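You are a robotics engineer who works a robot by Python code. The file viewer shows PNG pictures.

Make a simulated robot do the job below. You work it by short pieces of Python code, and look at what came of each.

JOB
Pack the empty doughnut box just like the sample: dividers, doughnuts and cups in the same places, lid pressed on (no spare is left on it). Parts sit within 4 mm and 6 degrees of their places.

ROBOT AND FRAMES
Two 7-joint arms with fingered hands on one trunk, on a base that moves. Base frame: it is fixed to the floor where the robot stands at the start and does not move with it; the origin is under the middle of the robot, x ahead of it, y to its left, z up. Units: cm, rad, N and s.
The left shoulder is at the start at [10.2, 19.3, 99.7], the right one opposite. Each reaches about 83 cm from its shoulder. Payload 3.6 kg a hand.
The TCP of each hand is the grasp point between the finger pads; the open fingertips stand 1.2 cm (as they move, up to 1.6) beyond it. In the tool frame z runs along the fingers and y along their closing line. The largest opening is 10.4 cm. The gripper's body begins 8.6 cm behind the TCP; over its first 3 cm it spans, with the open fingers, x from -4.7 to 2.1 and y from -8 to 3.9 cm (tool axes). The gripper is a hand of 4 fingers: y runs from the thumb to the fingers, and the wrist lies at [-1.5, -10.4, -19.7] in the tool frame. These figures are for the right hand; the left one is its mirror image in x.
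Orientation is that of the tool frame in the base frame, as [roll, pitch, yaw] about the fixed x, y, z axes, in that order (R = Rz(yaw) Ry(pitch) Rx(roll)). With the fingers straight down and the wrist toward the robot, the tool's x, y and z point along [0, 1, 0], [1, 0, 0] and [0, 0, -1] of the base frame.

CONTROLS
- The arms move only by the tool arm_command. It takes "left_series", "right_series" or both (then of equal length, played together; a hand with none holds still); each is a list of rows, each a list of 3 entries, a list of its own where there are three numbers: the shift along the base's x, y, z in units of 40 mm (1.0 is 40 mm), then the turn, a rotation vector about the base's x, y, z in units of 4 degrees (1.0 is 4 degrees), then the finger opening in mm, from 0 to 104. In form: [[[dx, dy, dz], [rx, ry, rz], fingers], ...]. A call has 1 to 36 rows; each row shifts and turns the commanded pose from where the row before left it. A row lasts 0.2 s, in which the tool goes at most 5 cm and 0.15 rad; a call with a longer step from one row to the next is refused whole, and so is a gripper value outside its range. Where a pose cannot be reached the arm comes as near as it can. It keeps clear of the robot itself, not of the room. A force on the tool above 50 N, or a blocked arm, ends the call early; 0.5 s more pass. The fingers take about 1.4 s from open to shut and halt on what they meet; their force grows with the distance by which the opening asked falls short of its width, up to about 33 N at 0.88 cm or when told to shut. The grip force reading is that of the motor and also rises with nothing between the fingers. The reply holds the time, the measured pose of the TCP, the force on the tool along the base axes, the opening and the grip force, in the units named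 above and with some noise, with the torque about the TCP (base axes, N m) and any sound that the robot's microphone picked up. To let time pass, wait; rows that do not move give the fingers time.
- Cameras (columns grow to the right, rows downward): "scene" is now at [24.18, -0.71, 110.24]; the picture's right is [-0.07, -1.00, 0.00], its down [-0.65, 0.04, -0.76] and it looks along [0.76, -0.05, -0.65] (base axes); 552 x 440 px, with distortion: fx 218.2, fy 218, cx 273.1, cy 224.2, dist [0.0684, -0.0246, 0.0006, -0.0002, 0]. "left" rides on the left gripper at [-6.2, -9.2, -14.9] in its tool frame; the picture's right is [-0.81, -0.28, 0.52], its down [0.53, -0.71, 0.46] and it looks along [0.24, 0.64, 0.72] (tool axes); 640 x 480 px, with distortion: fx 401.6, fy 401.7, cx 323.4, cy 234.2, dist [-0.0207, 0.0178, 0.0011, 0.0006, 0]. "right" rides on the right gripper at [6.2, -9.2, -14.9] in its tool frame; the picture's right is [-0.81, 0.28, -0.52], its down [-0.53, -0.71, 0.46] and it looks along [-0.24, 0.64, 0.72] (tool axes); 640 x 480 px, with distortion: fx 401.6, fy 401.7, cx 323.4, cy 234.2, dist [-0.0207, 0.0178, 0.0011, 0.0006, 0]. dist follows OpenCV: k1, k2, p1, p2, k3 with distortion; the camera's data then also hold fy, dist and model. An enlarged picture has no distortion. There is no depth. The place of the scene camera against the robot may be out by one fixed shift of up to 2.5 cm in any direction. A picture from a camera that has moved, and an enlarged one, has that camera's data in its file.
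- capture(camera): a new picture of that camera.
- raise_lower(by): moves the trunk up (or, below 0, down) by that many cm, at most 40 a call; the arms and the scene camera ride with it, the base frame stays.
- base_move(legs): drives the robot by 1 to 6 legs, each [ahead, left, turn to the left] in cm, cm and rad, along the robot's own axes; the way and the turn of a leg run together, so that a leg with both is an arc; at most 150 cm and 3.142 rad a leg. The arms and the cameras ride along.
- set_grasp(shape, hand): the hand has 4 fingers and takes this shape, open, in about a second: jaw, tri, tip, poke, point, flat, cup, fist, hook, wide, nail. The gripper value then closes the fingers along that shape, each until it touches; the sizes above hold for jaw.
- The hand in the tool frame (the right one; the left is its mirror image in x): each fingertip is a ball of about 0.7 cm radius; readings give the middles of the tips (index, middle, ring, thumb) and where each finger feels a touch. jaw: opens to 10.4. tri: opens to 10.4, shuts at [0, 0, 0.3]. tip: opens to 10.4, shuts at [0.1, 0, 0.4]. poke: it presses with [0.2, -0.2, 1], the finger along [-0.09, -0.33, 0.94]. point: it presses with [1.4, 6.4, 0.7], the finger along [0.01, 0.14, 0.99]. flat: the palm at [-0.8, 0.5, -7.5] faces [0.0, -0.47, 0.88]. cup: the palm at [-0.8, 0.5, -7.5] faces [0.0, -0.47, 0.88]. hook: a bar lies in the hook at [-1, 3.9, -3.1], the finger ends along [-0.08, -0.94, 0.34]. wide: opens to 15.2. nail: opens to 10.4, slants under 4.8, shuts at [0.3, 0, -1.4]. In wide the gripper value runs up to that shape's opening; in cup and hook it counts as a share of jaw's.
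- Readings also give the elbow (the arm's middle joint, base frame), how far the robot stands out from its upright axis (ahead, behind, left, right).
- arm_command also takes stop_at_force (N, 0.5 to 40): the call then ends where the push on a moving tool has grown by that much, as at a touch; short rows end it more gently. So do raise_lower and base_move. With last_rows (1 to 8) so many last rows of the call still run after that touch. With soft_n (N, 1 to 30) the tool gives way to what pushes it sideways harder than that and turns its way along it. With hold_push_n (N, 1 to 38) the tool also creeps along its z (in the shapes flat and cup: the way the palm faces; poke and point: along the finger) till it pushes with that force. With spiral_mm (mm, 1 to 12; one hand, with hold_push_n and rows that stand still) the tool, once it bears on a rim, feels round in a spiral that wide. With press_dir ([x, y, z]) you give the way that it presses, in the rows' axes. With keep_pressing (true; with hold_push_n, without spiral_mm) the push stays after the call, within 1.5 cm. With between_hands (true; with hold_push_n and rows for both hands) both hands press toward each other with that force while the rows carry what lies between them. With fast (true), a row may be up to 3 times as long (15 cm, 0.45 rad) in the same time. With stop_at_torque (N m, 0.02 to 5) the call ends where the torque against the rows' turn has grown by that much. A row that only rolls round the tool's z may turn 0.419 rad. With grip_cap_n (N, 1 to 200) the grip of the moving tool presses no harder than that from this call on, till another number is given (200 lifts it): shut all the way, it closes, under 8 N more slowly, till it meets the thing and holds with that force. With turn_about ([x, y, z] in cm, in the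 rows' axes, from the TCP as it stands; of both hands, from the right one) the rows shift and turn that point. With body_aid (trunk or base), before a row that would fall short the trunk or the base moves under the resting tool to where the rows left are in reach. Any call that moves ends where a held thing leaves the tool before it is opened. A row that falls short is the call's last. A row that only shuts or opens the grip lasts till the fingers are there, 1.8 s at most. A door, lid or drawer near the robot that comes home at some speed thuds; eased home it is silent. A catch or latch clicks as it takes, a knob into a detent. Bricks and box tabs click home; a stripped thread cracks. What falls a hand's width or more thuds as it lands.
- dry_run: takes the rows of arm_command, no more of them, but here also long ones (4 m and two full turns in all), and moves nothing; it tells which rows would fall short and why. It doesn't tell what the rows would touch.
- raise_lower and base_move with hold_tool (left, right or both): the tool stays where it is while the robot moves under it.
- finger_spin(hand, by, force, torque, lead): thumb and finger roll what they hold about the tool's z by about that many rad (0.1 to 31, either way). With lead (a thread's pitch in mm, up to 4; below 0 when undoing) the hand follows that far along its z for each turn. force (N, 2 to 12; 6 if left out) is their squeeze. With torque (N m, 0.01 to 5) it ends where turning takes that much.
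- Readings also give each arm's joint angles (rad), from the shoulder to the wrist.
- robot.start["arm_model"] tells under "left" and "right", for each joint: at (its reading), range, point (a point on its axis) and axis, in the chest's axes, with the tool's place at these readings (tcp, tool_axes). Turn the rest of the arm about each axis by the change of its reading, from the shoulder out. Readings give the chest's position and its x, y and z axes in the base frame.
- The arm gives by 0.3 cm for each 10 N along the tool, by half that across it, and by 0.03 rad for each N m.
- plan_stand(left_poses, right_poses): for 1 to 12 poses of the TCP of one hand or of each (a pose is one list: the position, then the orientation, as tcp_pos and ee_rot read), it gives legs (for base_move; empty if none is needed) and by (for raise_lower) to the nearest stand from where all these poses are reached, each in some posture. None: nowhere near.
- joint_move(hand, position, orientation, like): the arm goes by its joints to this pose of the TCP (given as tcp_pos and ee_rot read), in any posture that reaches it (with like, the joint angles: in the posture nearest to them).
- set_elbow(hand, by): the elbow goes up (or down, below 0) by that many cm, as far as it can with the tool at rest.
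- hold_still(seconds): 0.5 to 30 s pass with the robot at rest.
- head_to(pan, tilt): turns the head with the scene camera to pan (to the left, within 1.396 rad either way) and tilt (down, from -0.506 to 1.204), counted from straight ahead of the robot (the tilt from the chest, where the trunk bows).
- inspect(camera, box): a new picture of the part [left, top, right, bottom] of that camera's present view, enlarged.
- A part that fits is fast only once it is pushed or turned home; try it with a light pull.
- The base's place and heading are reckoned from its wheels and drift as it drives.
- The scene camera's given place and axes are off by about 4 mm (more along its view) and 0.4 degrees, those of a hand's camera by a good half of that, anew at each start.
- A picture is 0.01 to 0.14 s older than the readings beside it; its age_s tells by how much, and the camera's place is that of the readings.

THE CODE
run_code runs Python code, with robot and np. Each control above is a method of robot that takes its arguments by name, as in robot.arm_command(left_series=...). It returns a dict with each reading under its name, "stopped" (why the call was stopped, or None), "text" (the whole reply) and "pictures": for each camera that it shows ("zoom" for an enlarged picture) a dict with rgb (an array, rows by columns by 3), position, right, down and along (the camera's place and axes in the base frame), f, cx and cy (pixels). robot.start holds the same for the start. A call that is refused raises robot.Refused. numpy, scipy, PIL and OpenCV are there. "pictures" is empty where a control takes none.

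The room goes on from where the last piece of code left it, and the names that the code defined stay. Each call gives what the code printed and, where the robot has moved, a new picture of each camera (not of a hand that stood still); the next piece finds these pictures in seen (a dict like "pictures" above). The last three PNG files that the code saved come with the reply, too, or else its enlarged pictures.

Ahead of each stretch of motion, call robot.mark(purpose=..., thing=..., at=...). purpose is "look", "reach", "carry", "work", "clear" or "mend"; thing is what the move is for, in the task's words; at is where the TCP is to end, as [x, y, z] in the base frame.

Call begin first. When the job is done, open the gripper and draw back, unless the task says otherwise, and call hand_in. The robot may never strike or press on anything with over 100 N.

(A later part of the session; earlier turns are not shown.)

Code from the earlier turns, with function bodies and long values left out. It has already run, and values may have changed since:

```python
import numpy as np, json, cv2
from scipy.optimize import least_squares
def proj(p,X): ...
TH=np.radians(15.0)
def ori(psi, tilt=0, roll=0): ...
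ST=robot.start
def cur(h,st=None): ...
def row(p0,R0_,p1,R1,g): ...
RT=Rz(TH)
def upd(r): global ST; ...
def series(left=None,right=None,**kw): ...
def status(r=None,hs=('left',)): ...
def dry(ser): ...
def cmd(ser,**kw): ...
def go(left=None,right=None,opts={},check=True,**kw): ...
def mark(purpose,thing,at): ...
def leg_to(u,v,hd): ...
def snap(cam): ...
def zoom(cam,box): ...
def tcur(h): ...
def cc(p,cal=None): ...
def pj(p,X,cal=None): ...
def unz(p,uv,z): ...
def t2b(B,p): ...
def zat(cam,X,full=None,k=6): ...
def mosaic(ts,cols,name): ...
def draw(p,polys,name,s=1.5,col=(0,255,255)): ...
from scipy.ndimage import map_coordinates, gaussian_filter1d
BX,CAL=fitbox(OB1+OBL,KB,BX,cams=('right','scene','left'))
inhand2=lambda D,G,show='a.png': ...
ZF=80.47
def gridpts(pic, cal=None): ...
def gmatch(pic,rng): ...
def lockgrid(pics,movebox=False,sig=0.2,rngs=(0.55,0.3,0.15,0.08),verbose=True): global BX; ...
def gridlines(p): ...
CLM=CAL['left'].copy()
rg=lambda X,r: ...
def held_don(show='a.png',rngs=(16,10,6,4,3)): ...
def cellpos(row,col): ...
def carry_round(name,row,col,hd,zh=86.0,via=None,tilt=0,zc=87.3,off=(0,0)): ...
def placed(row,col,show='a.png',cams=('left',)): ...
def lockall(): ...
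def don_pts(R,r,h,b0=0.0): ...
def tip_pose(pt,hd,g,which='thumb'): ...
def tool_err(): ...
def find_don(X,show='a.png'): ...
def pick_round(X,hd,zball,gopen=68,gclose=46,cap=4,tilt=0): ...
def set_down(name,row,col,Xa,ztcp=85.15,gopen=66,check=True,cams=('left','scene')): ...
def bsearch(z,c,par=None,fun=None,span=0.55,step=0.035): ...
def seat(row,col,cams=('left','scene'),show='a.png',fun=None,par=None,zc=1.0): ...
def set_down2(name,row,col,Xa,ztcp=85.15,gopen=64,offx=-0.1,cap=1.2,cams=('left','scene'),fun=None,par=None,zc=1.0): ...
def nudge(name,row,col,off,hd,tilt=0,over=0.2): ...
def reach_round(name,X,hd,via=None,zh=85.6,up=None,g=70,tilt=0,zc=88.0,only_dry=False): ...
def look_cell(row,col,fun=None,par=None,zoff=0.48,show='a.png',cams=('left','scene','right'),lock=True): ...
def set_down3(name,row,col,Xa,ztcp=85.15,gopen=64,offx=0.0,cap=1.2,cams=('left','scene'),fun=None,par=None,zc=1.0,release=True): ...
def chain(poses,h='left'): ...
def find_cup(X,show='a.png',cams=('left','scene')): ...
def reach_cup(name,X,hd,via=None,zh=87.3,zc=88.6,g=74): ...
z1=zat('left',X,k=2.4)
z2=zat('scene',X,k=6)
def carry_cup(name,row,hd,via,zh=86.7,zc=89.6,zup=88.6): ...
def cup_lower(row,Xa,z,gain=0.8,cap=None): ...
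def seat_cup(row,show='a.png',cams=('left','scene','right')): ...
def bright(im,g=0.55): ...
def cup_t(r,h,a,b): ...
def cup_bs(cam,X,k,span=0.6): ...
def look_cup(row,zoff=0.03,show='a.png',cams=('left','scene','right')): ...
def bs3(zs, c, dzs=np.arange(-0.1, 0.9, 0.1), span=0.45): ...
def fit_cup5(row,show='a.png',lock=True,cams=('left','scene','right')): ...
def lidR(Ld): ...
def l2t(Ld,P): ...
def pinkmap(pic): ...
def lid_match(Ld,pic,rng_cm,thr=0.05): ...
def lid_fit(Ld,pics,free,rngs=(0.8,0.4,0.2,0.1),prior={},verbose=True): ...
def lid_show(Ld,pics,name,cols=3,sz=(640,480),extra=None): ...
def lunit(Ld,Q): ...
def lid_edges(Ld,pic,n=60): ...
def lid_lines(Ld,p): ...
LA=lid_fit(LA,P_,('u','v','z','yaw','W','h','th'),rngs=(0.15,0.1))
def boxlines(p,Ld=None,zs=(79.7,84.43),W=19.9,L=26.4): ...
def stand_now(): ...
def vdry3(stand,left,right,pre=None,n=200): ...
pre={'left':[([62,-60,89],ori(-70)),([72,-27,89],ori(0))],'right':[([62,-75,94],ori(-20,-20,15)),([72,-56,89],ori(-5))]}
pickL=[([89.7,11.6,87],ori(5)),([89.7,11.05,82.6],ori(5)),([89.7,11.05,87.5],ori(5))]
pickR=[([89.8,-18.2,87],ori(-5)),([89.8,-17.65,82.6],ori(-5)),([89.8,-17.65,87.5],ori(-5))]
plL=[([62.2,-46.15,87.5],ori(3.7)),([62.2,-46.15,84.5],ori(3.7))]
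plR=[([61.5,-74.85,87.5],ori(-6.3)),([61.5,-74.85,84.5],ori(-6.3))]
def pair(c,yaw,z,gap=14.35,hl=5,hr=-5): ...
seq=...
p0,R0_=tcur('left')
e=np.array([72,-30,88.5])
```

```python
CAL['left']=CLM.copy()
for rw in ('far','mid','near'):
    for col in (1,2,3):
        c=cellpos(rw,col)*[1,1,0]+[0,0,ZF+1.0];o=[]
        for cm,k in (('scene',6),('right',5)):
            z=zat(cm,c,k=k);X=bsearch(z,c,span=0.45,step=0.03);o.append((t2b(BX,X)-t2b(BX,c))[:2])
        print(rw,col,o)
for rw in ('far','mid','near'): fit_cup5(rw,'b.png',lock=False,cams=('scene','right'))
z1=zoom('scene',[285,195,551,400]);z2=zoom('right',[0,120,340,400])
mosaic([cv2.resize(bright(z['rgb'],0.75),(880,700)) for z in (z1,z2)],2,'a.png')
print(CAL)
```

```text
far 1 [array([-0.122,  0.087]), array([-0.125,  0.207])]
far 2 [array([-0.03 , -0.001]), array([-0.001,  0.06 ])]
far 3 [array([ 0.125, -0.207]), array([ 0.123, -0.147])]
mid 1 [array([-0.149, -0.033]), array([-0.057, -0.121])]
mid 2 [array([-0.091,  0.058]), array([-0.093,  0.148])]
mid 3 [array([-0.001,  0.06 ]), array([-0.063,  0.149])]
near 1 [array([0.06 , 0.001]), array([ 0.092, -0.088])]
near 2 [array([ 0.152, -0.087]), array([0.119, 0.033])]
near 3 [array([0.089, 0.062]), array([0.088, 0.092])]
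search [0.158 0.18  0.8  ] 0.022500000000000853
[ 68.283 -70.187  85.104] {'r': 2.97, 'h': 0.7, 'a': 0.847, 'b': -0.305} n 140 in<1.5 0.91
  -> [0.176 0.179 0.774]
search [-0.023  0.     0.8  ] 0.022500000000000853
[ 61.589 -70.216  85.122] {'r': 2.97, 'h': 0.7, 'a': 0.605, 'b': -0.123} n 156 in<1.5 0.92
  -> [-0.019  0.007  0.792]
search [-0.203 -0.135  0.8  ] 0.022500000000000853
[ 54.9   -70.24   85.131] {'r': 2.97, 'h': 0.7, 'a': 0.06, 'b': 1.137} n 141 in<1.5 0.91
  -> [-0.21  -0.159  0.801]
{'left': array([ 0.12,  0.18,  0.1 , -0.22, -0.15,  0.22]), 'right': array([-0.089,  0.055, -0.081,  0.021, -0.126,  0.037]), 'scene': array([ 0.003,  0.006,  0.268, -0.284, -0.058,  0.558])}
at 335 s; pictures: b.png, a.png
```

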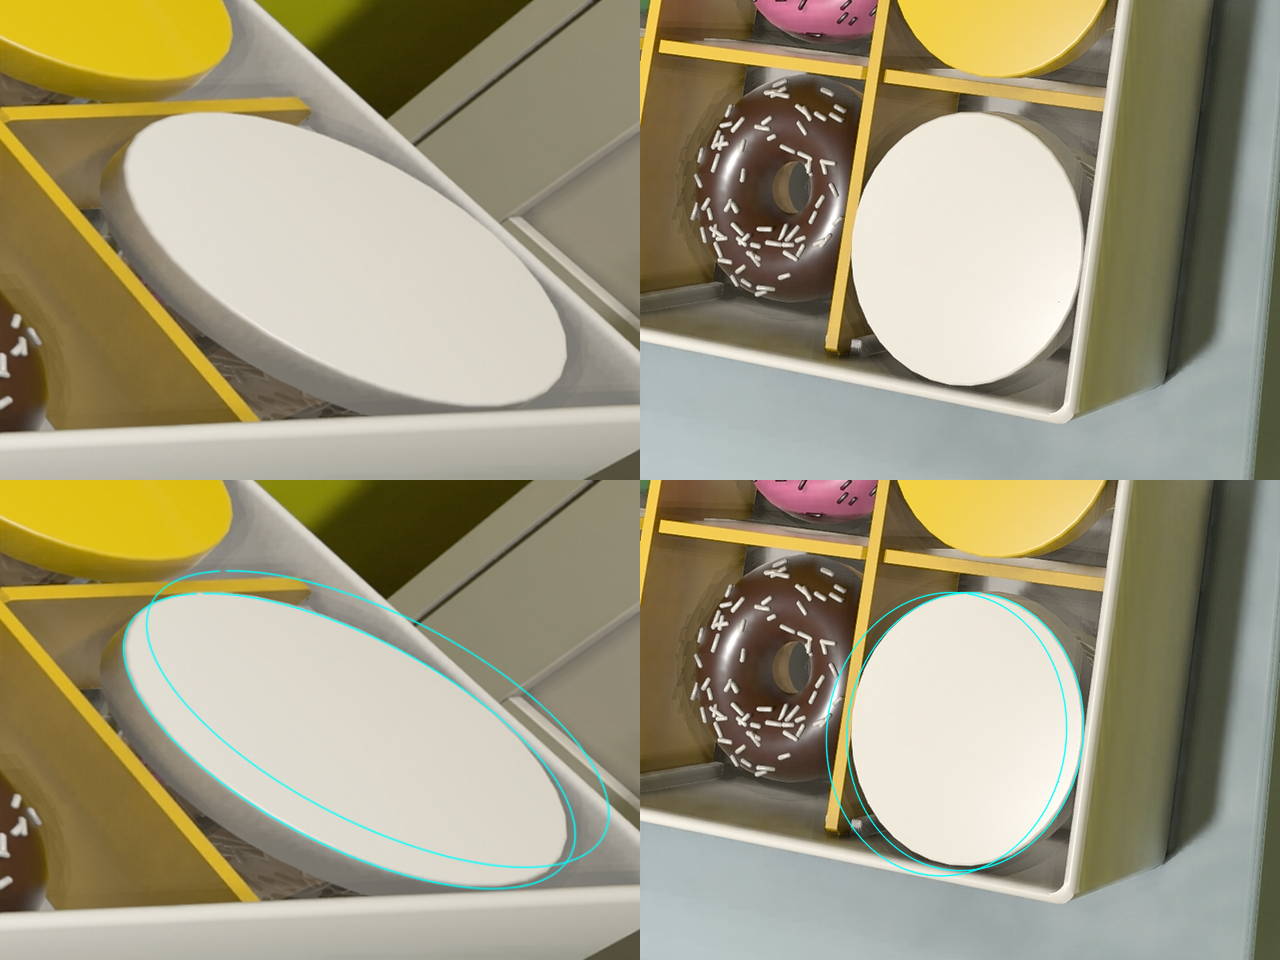

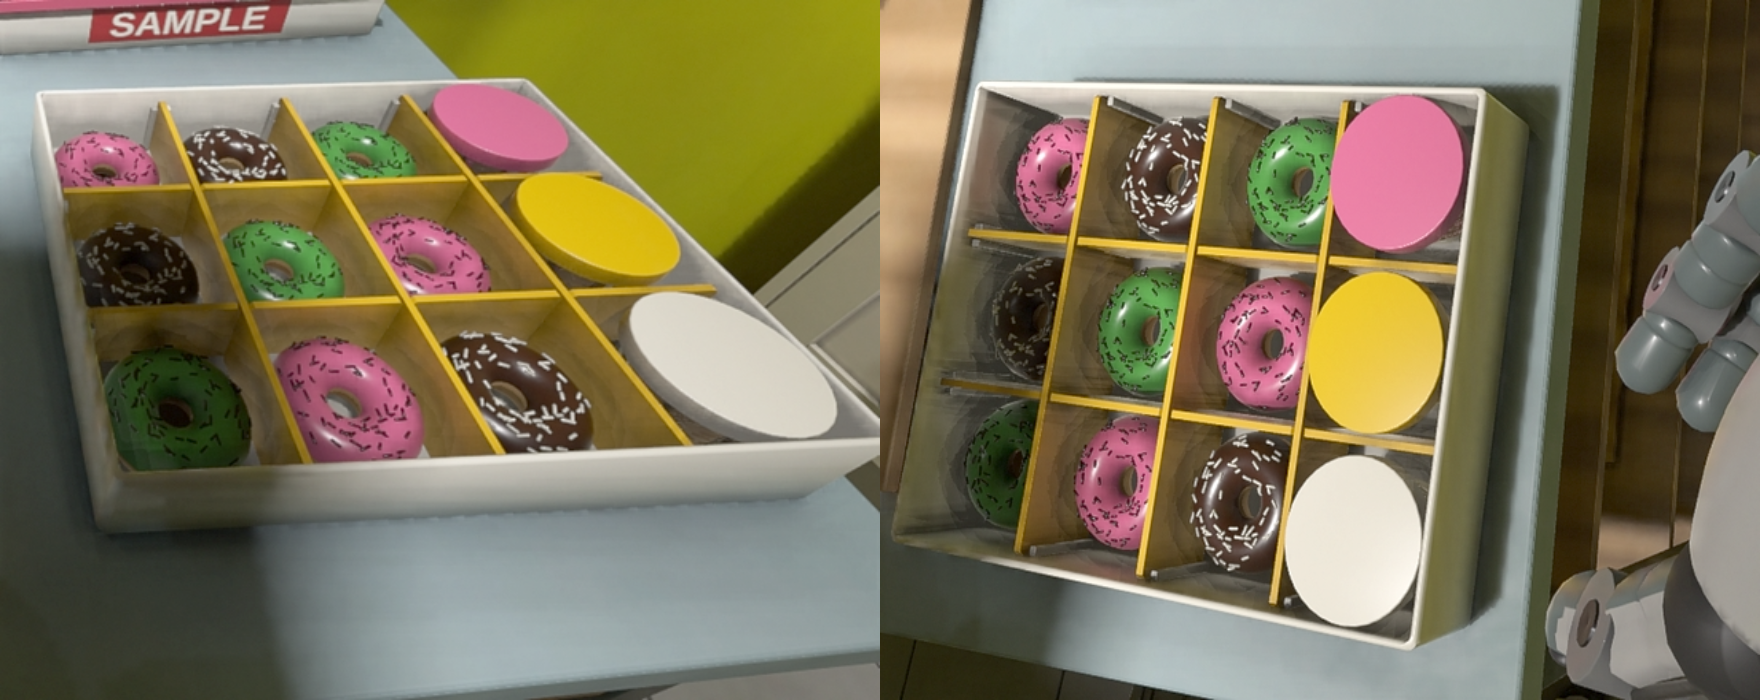

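```python
def rim_match(Rm,pic,rng_cm,kinds=('sil',)):
    c=cc(pic);cl=lidR(Rm).T@(c['position']-[Rm['u'],Rm['v'],Rm['z']]);half=(Rm['W']/2,(Rm['W']+Rm['dL'])/2);n=70;t=np.linspace(-0.94,0.94,n);out=[];H,Wd=pic['rgb'].shape[:2]
    lum=cv2.GaussianBlur(np.log(pic['rgb'].astype(np.float32).min(2)+15),(0,0),0.7)
    for ax in (0,1):
        for s in (1,-1):
            vis=s*cl[ax]>half[ax]
            Q=np.zeros((n,5));Q[:,ax]=s;Q[:,1-ax]=t
            if vis: Q[:,3+ax]=-s
            T=np.zeros(5);T[1-ax]=0.002;N=np.zeros(5);N[ax]=s*0.002*(-1 if vis else 1)
            X=lunit(Rm,Q);dep=(X-c['position'])@c['along'];uv=proj(c,X);d=proj(c,lunit(Rm,Q+T))-uv;d/=np.linalg.norm(d,axis=1)[:,None];nr=np.c_[d[:,1],-d[:,0]]
            nr*=np.sign(((proj(c,lunit(Rm,Q+N))-uv)*nr).sum(1))[:,None]
            m=(uv[:,0]>6)&(uv[:,0]<Wd-7)&(uv[:,1]>6)&(uv[:,1]<H-7)&(dep>3)
            for i in np.where(m)[0]:
                rg_=max(2.0,rng_cm*pic['f']/dep[i]);o=np.arange(-rg_-2,rg_+2.01,0.25);P=uv[i]+o[:,None]*nr[i]
                pr=np.mean([map_coordinates(lum,[P[:,1]+k*d[i,1],P[:,0]+k*d[i,0]],order=1,mode='nearest') for k in (-2,0,2)],0)
                g=-gaussian_filter1d(pr,3.5,order=1)*4;j=(g*np.exp(-0.5*(o/(1.2*rg_))**2)).argmax()
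                if g[j]>0.025 and 4<j<len(o)-5: out.append((Q[i],uv[i]+o[j]*nr[i],nr[i],dep[i]/pic['f']))
    return [np.array(a) for a in zip(*out)] if out else None
def gen_fit(match,Ld,pics,free,rngs,prior={},verbose=True):
    Ld=dict(Ld);L0=dict(Ld)
    for rg_ in rngs:
        Ms=[(p,match(Ld,p,rg_)) for p in pics];Ms=[a for a in Ms if a[1] is not None]
        def f(x,raw=False):
            D=dict(Ld);D.update(zip(free,x));e=np.concatenate([((np.atleast_2d(pj(p,lunit(D,m[0])))-m[1])*m[2]).sum(1)*m[3] for p,m in Ms])
            if raw: return e
            s_=rg_/4;return np.r_[np.sign(e)*np.sqrt(np.log1p((e/s_)**2))*s_/0.1,[(D[k]-L0[k])/prior.get(k,3) for k in free]]
        x=least_squares(f,[Ld.get(k,0) for k in free]).x;Ld.update(zip(free,x))
    e=f(x,True)
    if verbose: print({k:round(float(v),3) for k,v in Ld.items()},'n',[len(m[0]) for p,m in Ms],'in<.04 %.2f'%np.mean(abs(e)<0.04))
    return Ld
def rim_lines(Rm,p):
    L=[];c=cc(p);t=np.linspace(-1,1,25)
    for ax in (0,1):
        for s in (1,-1):
            for inn in (0,1):
                Q=np.zeros((25,5));Q[:,ax]=s;Q[:,1-ax]=t;Q[:,3+ax]=-s*inn;X=lunit(Rm,Q);m=(X-c['position'])@c['along']>3
                if m.sum()>1: L.append(pj(p,X[m]))
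    return L
RM0=dict(u=BX['u'],v=BX['v'],z=84.43,yaw=BX['yaw'],W=19.9,dL=6.5,h=0.,th=0.25,a=0.,b=0.)
PR=[zoom('right',b) for b in ([0,130,140,235],[160,130,300,235],[0,290,140,395],[160,290,300,395])]+[zoom('scene',b) for b in ([285,205,385,285],[390,205,490,285],[295,285,395,365],[451,275,551,355])]
RM=gen_fit(rim_match,RM0,PR,('u','v','yaw','W','th','z'),(0.25,0.15,0.08));print(BX['u'],BX['v'],BX['yaw'])
mosaic([cv2.resize(draw(p,rim_lines(RM,p),None,1),(480,380)) for p in PR],4,'a.png')
```

```text
{'u': 61.771, 'v': -60.493, 'z': 84.397, 'yaw': -1.211, 'W': 19.836, 'dL': 6.5, 'h': 0.0, 'th': 0.309, 'a': 0.0, 'b': 0.0} n [69, 51, 59, 42, 91, 61, 40, 51] in<.04 0.97
61.821883874127415 -60.47576837799027 -1.2539767293033648
at 335 s; pictures: a.png
```

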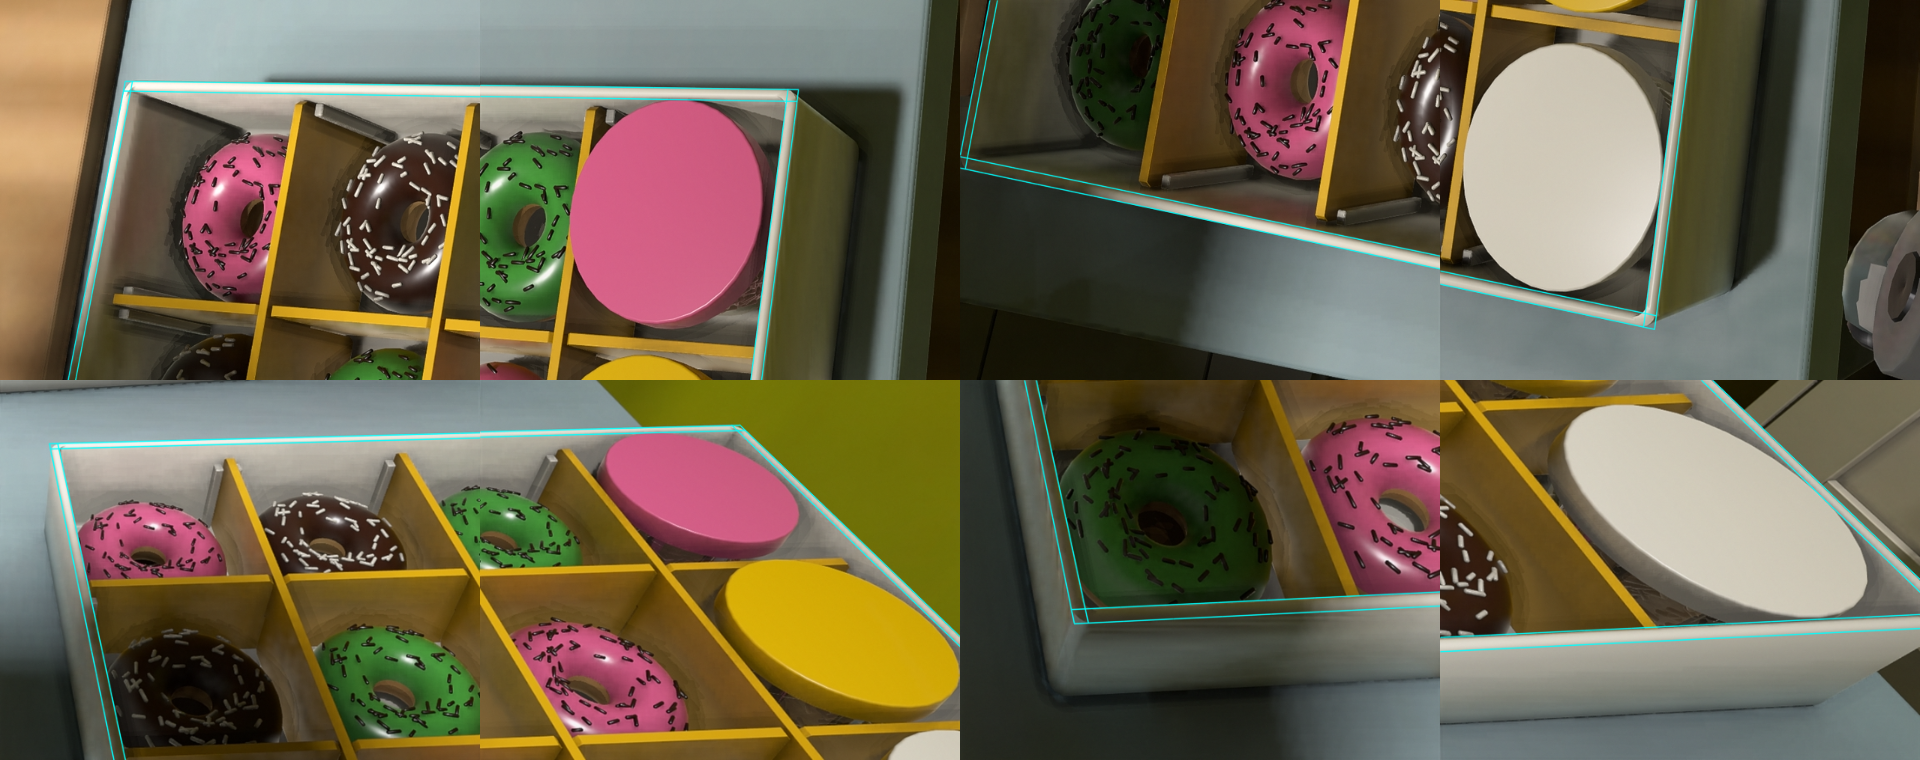

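```python
mark('reach','lid',[89.7,11.05,82.7])
leg=leg_to(18.7,-26.0,-0.39);print(leg)
r=upd(robot.base_move(legs=[leg]));status(r,('left','right'));print(stand_now())
zr=[zoom('right',[0,140,280,350]),zoom('right',[200,140,480,350])]
a=snap('scene');b=snap('right')
mosaic([draw(a,gridlines(a)+lid_lines(LA,a),None,640/552)[:480],draw(b,gridlines(b),None,1)],2,'a.png')
```

```text
[-0.12336053837117796, 15.17776054413754, -7.39628362850242e-06]
left t 336.7 p [ 71.988 -14.48   88.721] hd/tilt/roll [-45.119   0.322  -0.104] F [ 0.657  0.134 -0.2  ] M [-0.021  0.037  0.03 ] w 8.15 gf 0.0
right t 336.7 p [ 58.973 -69.755  98.069] hd/tilt/roll [-30.099 -43.799  32.141] F [ 0.445  0.502 -0.6  ] M [-0.01   0.003 -0.03 ] w 3.96 gf 0.0
(array([ 18.454, -25.443]), np.float64(-0.27498466513784153))
at 337 s; pictures: scene, right, left, a.png
```

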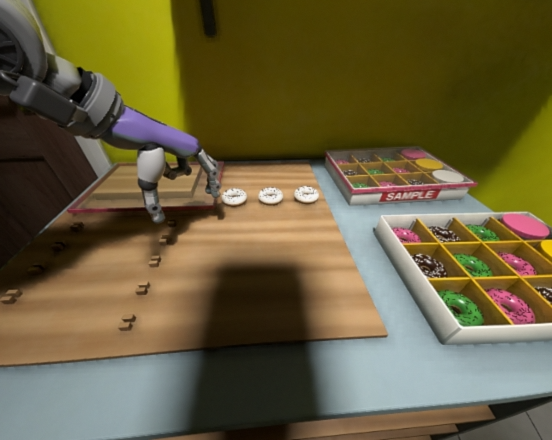

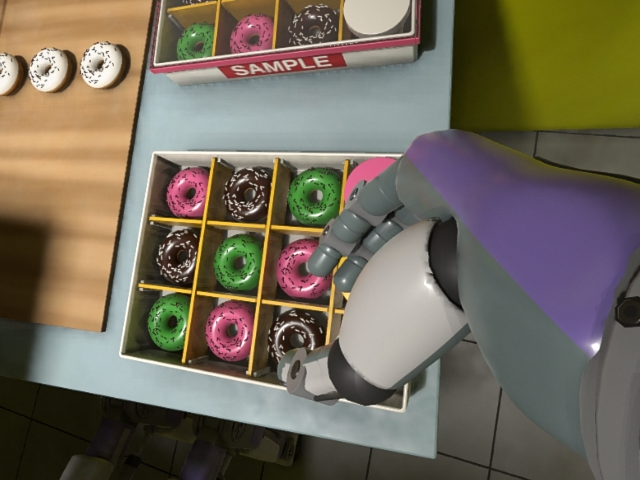

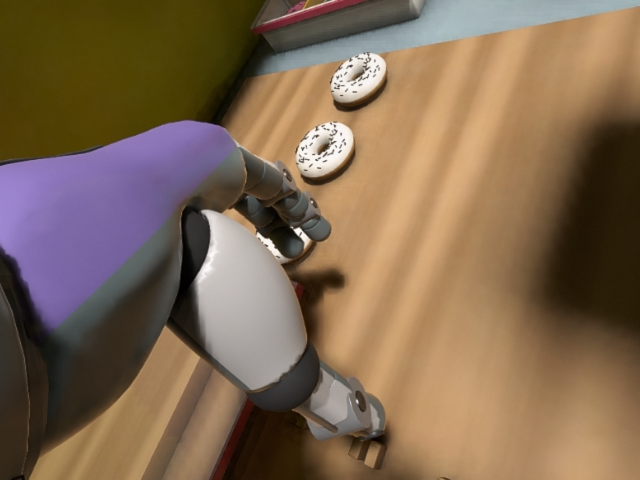

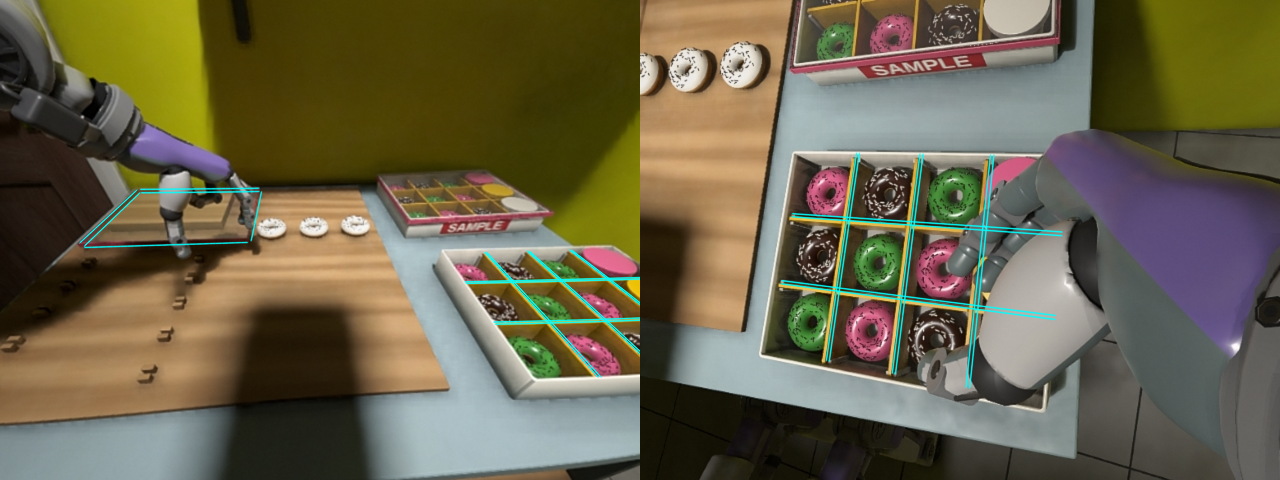

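```python
B_old=dict(BX)
zr=[zoom('right',[110,140,350,320]),zoom('right',[110,220,350,400])];lockgrid(zr,movebox=True,rngs=(0.7,0.4,0.2,0.08))
lockgrid([zoom('scene',[370,205,551,350])],sig=0.1,rngs=(0.4,0.25,0.15,0.08))
PR=[zoom('right',b) for b in ([130,135,270,240],[270,135,410,240],[105,275,245,380],[290,320,430,425])]+[zoom('scene',b) for b in ([365,205,465,285],[451,205,551,285],[405,275,505,355])]
RM=gen_fit(rim_match,dict(RM,u=RM['u']+BX['u']-B_old['u'],v=RM['v']+BX['v']-B_old['v'],yaw=RM['yaw']+BX['yaw']-B_old['yaw']),PR,('u','v','yaw'),(0.25,0.15,0.08));print(BX['u'],BX['v'],BX['yaw'])
ZL=[zoom('scene',[60,140,152,214]),zoom('scene',[150,140,242,214])]
LB=lid_fit(dict(LA,W=20.65),ZL,('u','v','yaw','z'),rngs=(0.8,0.5,0.3,0.15))
Xd=np.array([83.2,-20.6,81.97]);zd=zat('scene',Xd,k=6);Xd=bsearch(zd,Xd,span=0.9,step=0.04);print('white',Xd)
lid_show(LB,ZL,'a.png',2,(800,640))
```

```text
grid right n 164 in<0.04 1.00 box moved [-0.311  0.402 -0.002]
grid scene n 154 in<0.04 0.97 cal [-0.007  0.117  0.192 -0.239 -0.086  0.56 ]
{'u': 61.46, 'v': -60.117, 'z': 84.397, 'yaw': -1.226, 'W': 19.836, 'dL': 6.5, 'h': 0.0, 'th': 0.309, 'a': 0.0, 'b': 0.0} n [64, 33, 57, 22, 91, 50, 37] in<.04 0.97
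61.511174949254155 -60.07338853938432 -1.2556533485370311
{'u': 89.44, 'v': -3.168, 'z': 82.456, 'yaw': -0.134, 'W': 20.65, 'dL': 6.5, 'h': 0.678, 'th': 0.312, 'a': 0.0, 'b': 0.0, 'useot': 1.0} n [119, 96] in<.04 0.87
white [ 82.66 -20.5   81.97]
at 337 s; pictures: a.png
```

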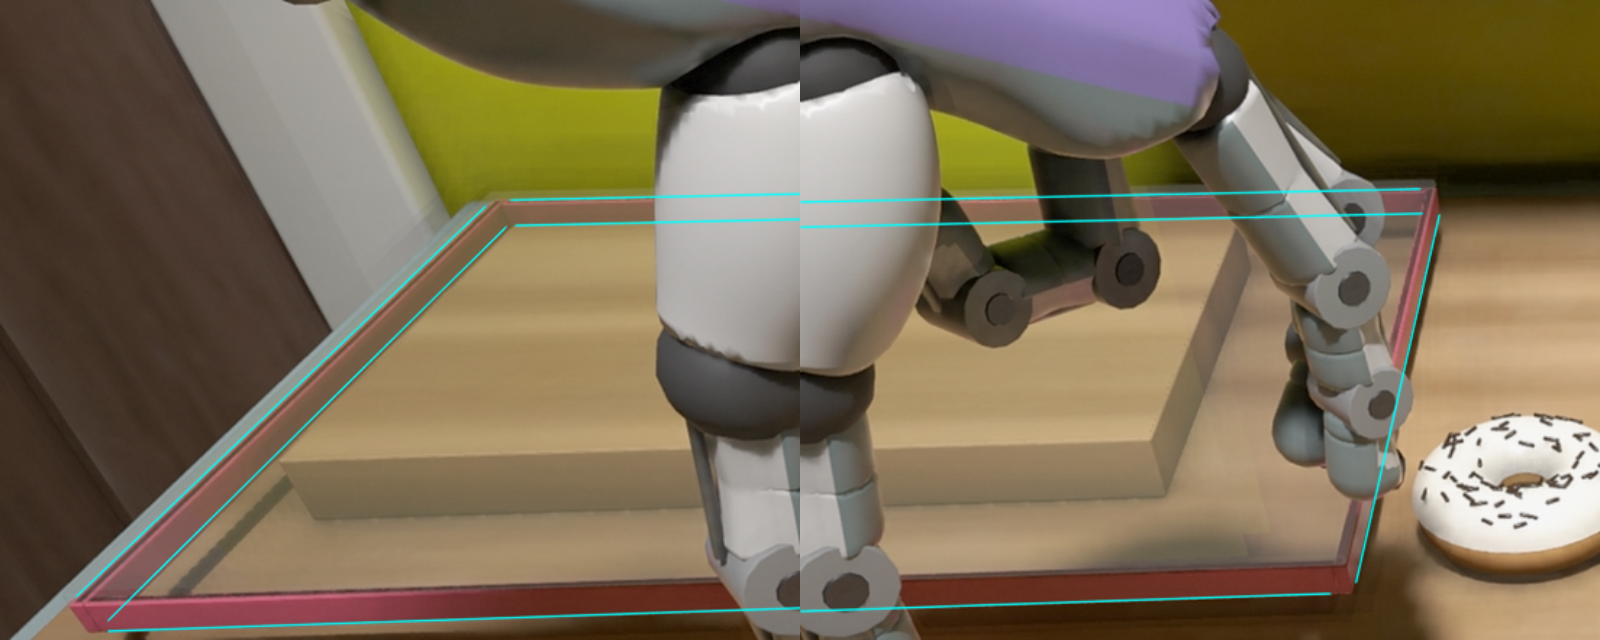

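```python
def pair(c,yaw,z,gap=14.35,hl=5.0,hr=-5.2,du=(0,0.3)):
    e=np.array([-np.sin(np.radians(yaw)),np.cos(np.radians(yaw)),0]);f=np.array([e[1],-e[0],0]);c=np.array([c[0],c[1],z])
    return (c+gap*e+du[0]*f,ori(yaw+hl)),(c-gap*e+du[1]*f,ori(yaw+hr))
lc=(LB['u'],LB['v']);bc=(RM['u'],RM['v'])
hv=pair(lc,0,85.0,15.1);hi=pair(lc,0,87.3,15.1)
WL=[(np.array([80,2,88.6]),ori(-15),80,10),(hi[0][0]-[1,1,0],hi[0][1],80,2),(hv[0][0],hv[0][1],80)]
WR=[(np.array([72,-46,90.0]),ori(-15,-6,4),50,12),(hi[1][0]-[1,1,0],hi[1][1],50,2),(hv[1][0],hv[1][1],50)]
ser=series(WL,WR,v=3.3,w=0.12,ease=2);print(len(ser['left_series']),dry(ser))
seq=[pair(lc,0,82.6),pair(lc,0,88),pair((80,-22),0,88),pair((71,-41),-1,88),pair(bc,-1.2,88),pair(bc,-1.2,84.5),pair(bc,-1.2,87,13),pair(bc,-1.2,85.8,12.5)]
s0,_=stand_now()
print(vdry3(s0,[w[:2] for w in WL]+[a[0] for a in seq],[w[:2] for w in WR]+[a[1] for a in seq]))
```

```text
21 every row is in reach
every row is in reach
at 337 s; pictures: scene
```

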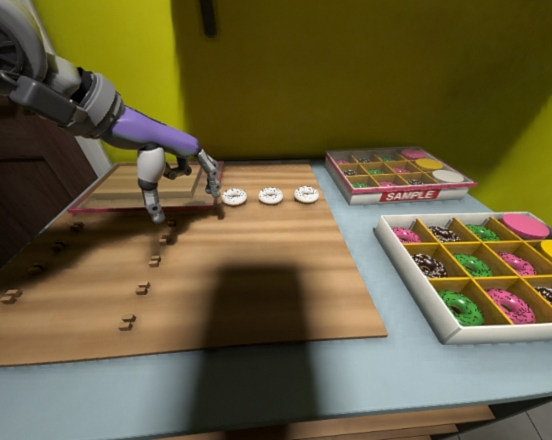

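```python
mark('reach','lid',pair(lc,0,82.6)[0][0])
r=cmd(ser,grip_cap_n=200);status(r,('left','right'))
print(ST['left_fingertips'],ST['right_fingertips'])
CAL['left']=CLM.copy()
def lid_pics(Ld,cams=('left','right','scene')):
    P=[]
    for cm in cams:
        full=snap(cm)
        if cm=='left': pts=[(1,1),(1,0.3),(0.3,1),(-0.45,0.9)]
        elif cm=='right': pts=[(1,-1),(1,-0.3),(0.3,-1),(-0.45,-0.9)]
        else: pts=[(-1,0.6),(-1,-0.6),(1,0)]
        for a,b in pts:
            X=lunit(Ld,[a,b,0])[0];uv=pj(full,X);H,W=full['rgb'].shape[:2]
            if -40<uv[0]<W+40 and -40<uv[1]<H+40: P.append(zat(cm,X,full=full,k=3 if cm!='scene' else 5))
    return P
PL=lid_pics(LB)
LC=lid_fit(LB,PL,('u','v','yaw','z'),rngs=(0.6,0.35,0.2,0.1))
LC=lid_fit(LC,PL,('u','v','yaw','z','W','h','th'),rngs=(0.15,0.1))
lid_show(LC,PL,'a.png',4,(480,360))
```

```text
>> left joints allow a turn about the tool's z of: [0.698, -1.396] | right joints allow a turn about the tool's z of: [0.349, -0.698]
left t 341.9 p [89.311 11.904 85.062] hd/tilt/roll [ 4.856 -0.258 -0.251] F [-0.928 -0.373 -0.1  ] M [-0.002  0.032 -0.02 ] w 8.15 gf 0.0
right t 341.9 p [ 89.757 -18.778  84.936] hd/tilt/roll [-5.098 -0.023 -0.   ] F [-1.237  0.021 -1.   ] M [-0.036  0.02  -0.02 ] w 4.92 gf 0.1
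[[-0.87, 4.56, 0.4], [0.89, 4.69, 0.4], [2.56, -0.69, -5.46], [-0.03, -4.79, 0.34]] [[0.57, 3.22, 0.48], [-1.14, 3.22, 0.39], [-2.75, 3.26, -0.03], [0.03, -3.34, 0.27]]
{'u': 89.931, 'v': -3.212, 'z': 82.288, 'yaw': -0.128, 'W': 20.65, 'dL': 6.5, 'h': 0.678, 'th': 0.312, 'a': 0.0, 'b': 0.0, 'useot': 1.0} n [71, 60, 61, 41, 44, 60, 10, 23, 103, 120, 143] in<.04 0.60
{'u': 89.97, 'v': -3.245, 'z': 82.331, 'yaw': -0.437, 'W': 20.754, 'dL': 6.5, 'h': 0.819, 'th': 0.27, 'a': 0.0, 'b': 0.0, 'useot': 1.0} n [71, 60, 60, 39, 50, 59, 22, 23, 101, 119, 144] in<.04 0.65
at 342 s; pictures: scene, right, left, a.png
```

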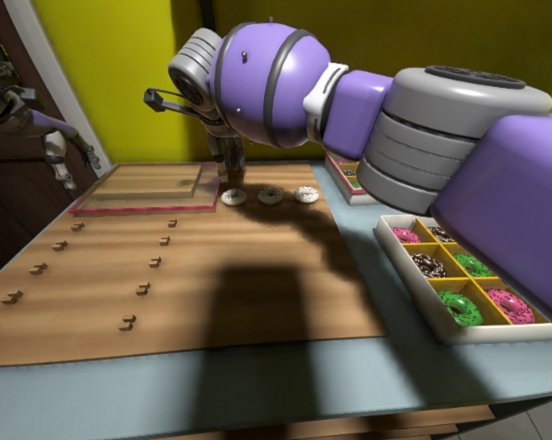

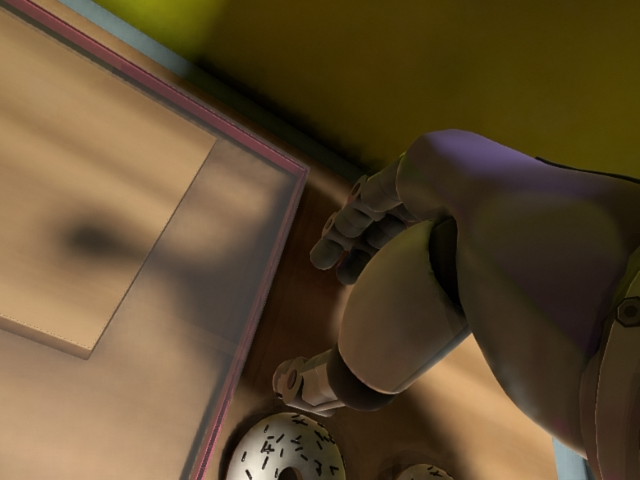

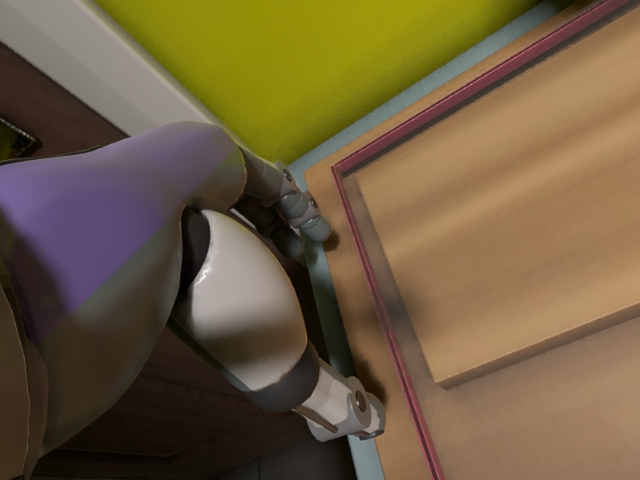

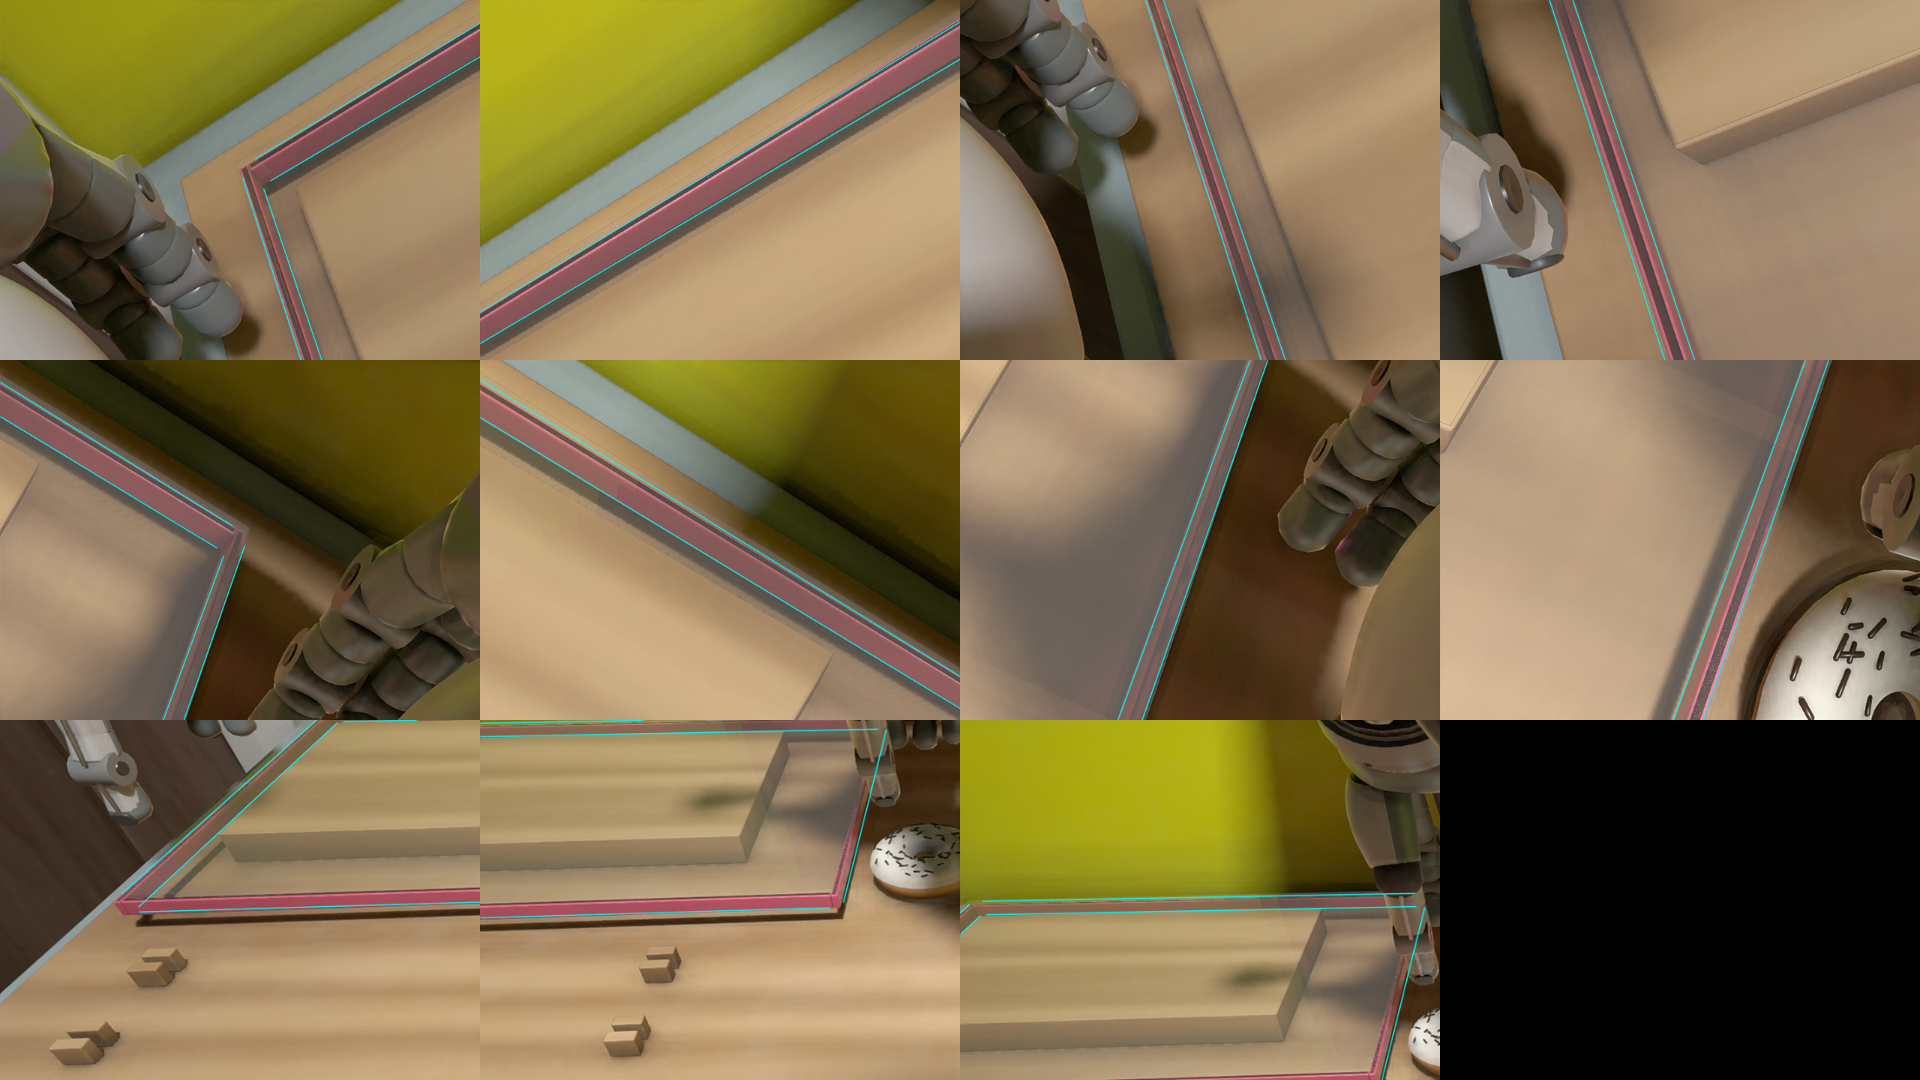

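```python
pl=[p for p in PL if p['cam']=='left'];pr=[p for p in PL if p['cam']=='right']
for zz in (82.45,):
    for P in (pl,pr):
        D=lid_fit(dict(LB,z=zz,W=20.7,h=0.7,th=0.27),P,('u','v','yaw'),rngs=(0.6,0.35,0.2,0.1));print('  edges',lunit(D,[[0,1,0],[0,-1,0],[1,0,0]]))
D=lid_fit(dict(D),pl,('u','v','yaw','h','th'),rngs=(0.5,0.2,0.1))
zb1=zat('left',unz(snap('left'),np.array([440,385.]),81.7),k=6);zb2=zat('right',unz(snap('right'),np.array([88,352.]),81.7),k=6)
Xd2=np.array([82.9,-20.5,81.97]);zd=zat('right',Xd2,k=3);Xd2=bsearch(zd,Xd2,span=0.8,step=0.04);print('white',Xd2)
mosaic([zb1['rgb'],zb2['rgb'],bright(zd['rgb'])],3,'a.png')
```

```text
{'u': 89.894, 'v': -3.294, 'z': 82.45, 'yaw': 0.029, 'W': 20.7, 'dL': 6.5, 'h': 0.7, 'th': 0.27, 'a': 0.0, 'b': 0.0, 'useot': 1.0} n [71, 60, 59, 40] in<.04 0.74
  edges [[ 89.887  10.306  82.45 ]
 [ 89.901 -16.894  82.45 ]
 [100.244  -3.289  82.45 ]]
{'u': 89.709, 'v': -3.323, 'z': 82.45, 'yaw': 0.196, 'W': 20.7, 'dL': 6.5, 'h': 0.7, 'th': 0.27, 'a': 0.0, 'b': 0.0, 'useot': 1.0} n [48, 58, 22, 22] in<.04 0.61
  edges [[ 89.663  10.277  82.45 ]
 [ 89.756 -16.923  82.45 ]
 [100.059  -3.287  82.45 ]]
{'u': 89.947, 'v': -3.282, 'z': 82.45, 'yaw': -0.075, 'W': 20.7, 'dL': 6.5, 'h': 1.314, 'th': -0.294, 'a': 0.0, 'b': 0.0, 'useot': 1.0} n [69, 61, 66, 41] in<.04 1.00
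white [ 83.26 -20.5   81.97]
at 342 s; pictures: a.png
```

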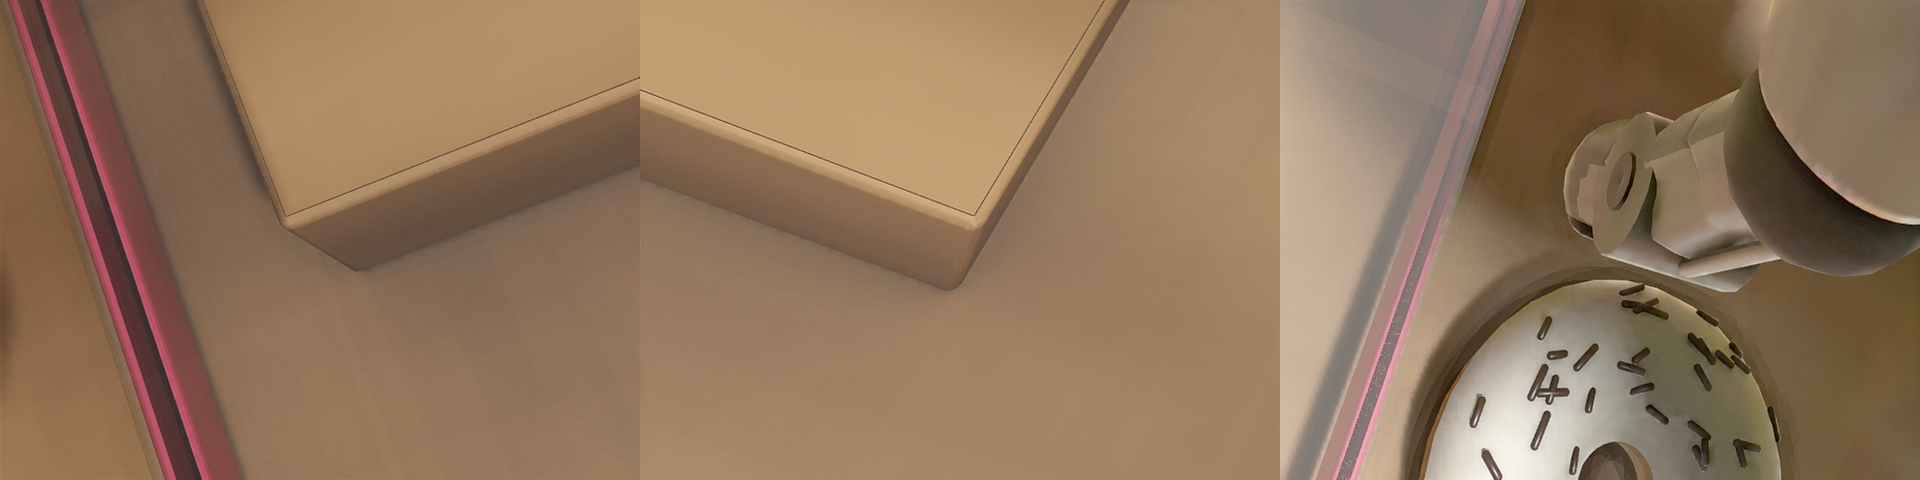

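```python
for z,bt,tp in ((zb1,(357,272),(279,222)),(zb2,(311,292),(343,222))):
    B_=unz(z,np.array(bt,float),80.97);hs=np.linspace(0.8,2.5,171);d=[np.linalg.norm(pj(z,B_+[0,0,h])-tp) for h in hs];print(B_,'block h',hs[np.argmin(d)],min(d))
pL=np.array([89.9,11.9,82.62]);pR=np.array([90.2,-18.35,82.62])
go([(pL+[0,0,1.3],ori(5),80,0.8),(pL,ori(5),80)],[(pR+[0,0,1.3],ori(-5.0),50,0.8),(pR,ori(-5.0),50)],opts=dict(stop_at_force=3),v=0.5,w=0.05,ease=1)
print(ST['left_fingertips'],ST['right_fingertips'],[l for l in ST['text'].split('\n') if 'touch' in l])
Z=[zat('left',[94,10.5,82.3],k=4),zat('left',[85.3,10.5,82.3],k=4),zat('right',[93.3,-17.2,82.3],k=4),zat('right',[86.5,-17.5,82.3],k=4),zat('scene',[87,11,82.3],k=6),zat('scene',[87,-17.5,82.3],k=6)]
mosaic([cv2.resize(bright(z['rgb'],0.65),(640,480)) for z in Z],3,'a.png')
```

```text
[85.294  8.86  80.97 ] block h 1.9000000000000001 1.5182015064924113
[ 85.23 -11.02  80.97] block h 1.9400000000000002 4.4790096777881585
>> left joints allow a turn about the tool's z of: [0.698, -1.396] | right joints allow a turn about the tool's z of: [0.349, -0.698]
left t 343.6 p [90.063 12.055 82.64 ] hd/tilt/roll [5.354 0.344 0.321] F [ 0.535  0.064 -0.1  ] M [0.034 0.012 0.01 ] w 8.15 gf 0.0
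right t 343.6 p [ 90.312 -18.182  82.584] hd/tilt/roll [-5.087 -0.065 -0.044] F [-0.959  0.671  0.4  ] M [ 0.005  0.019 -0.02 ] w 4.92 gf 0.0
[[-0.87, 4.56, 0.4], [0.89, 4.69, 0.4], [2.56, -0.69, -5.46], [-0.03, -4.79, 0.34]] [[0.57, 3.22, 0.48], [-1.14, 3.22, 0.39], [-2.75, 3.26, -0.03], [0.03, -3.34, 0.27]] []
at 344 s; pictures: scene, right, left, a.png
```

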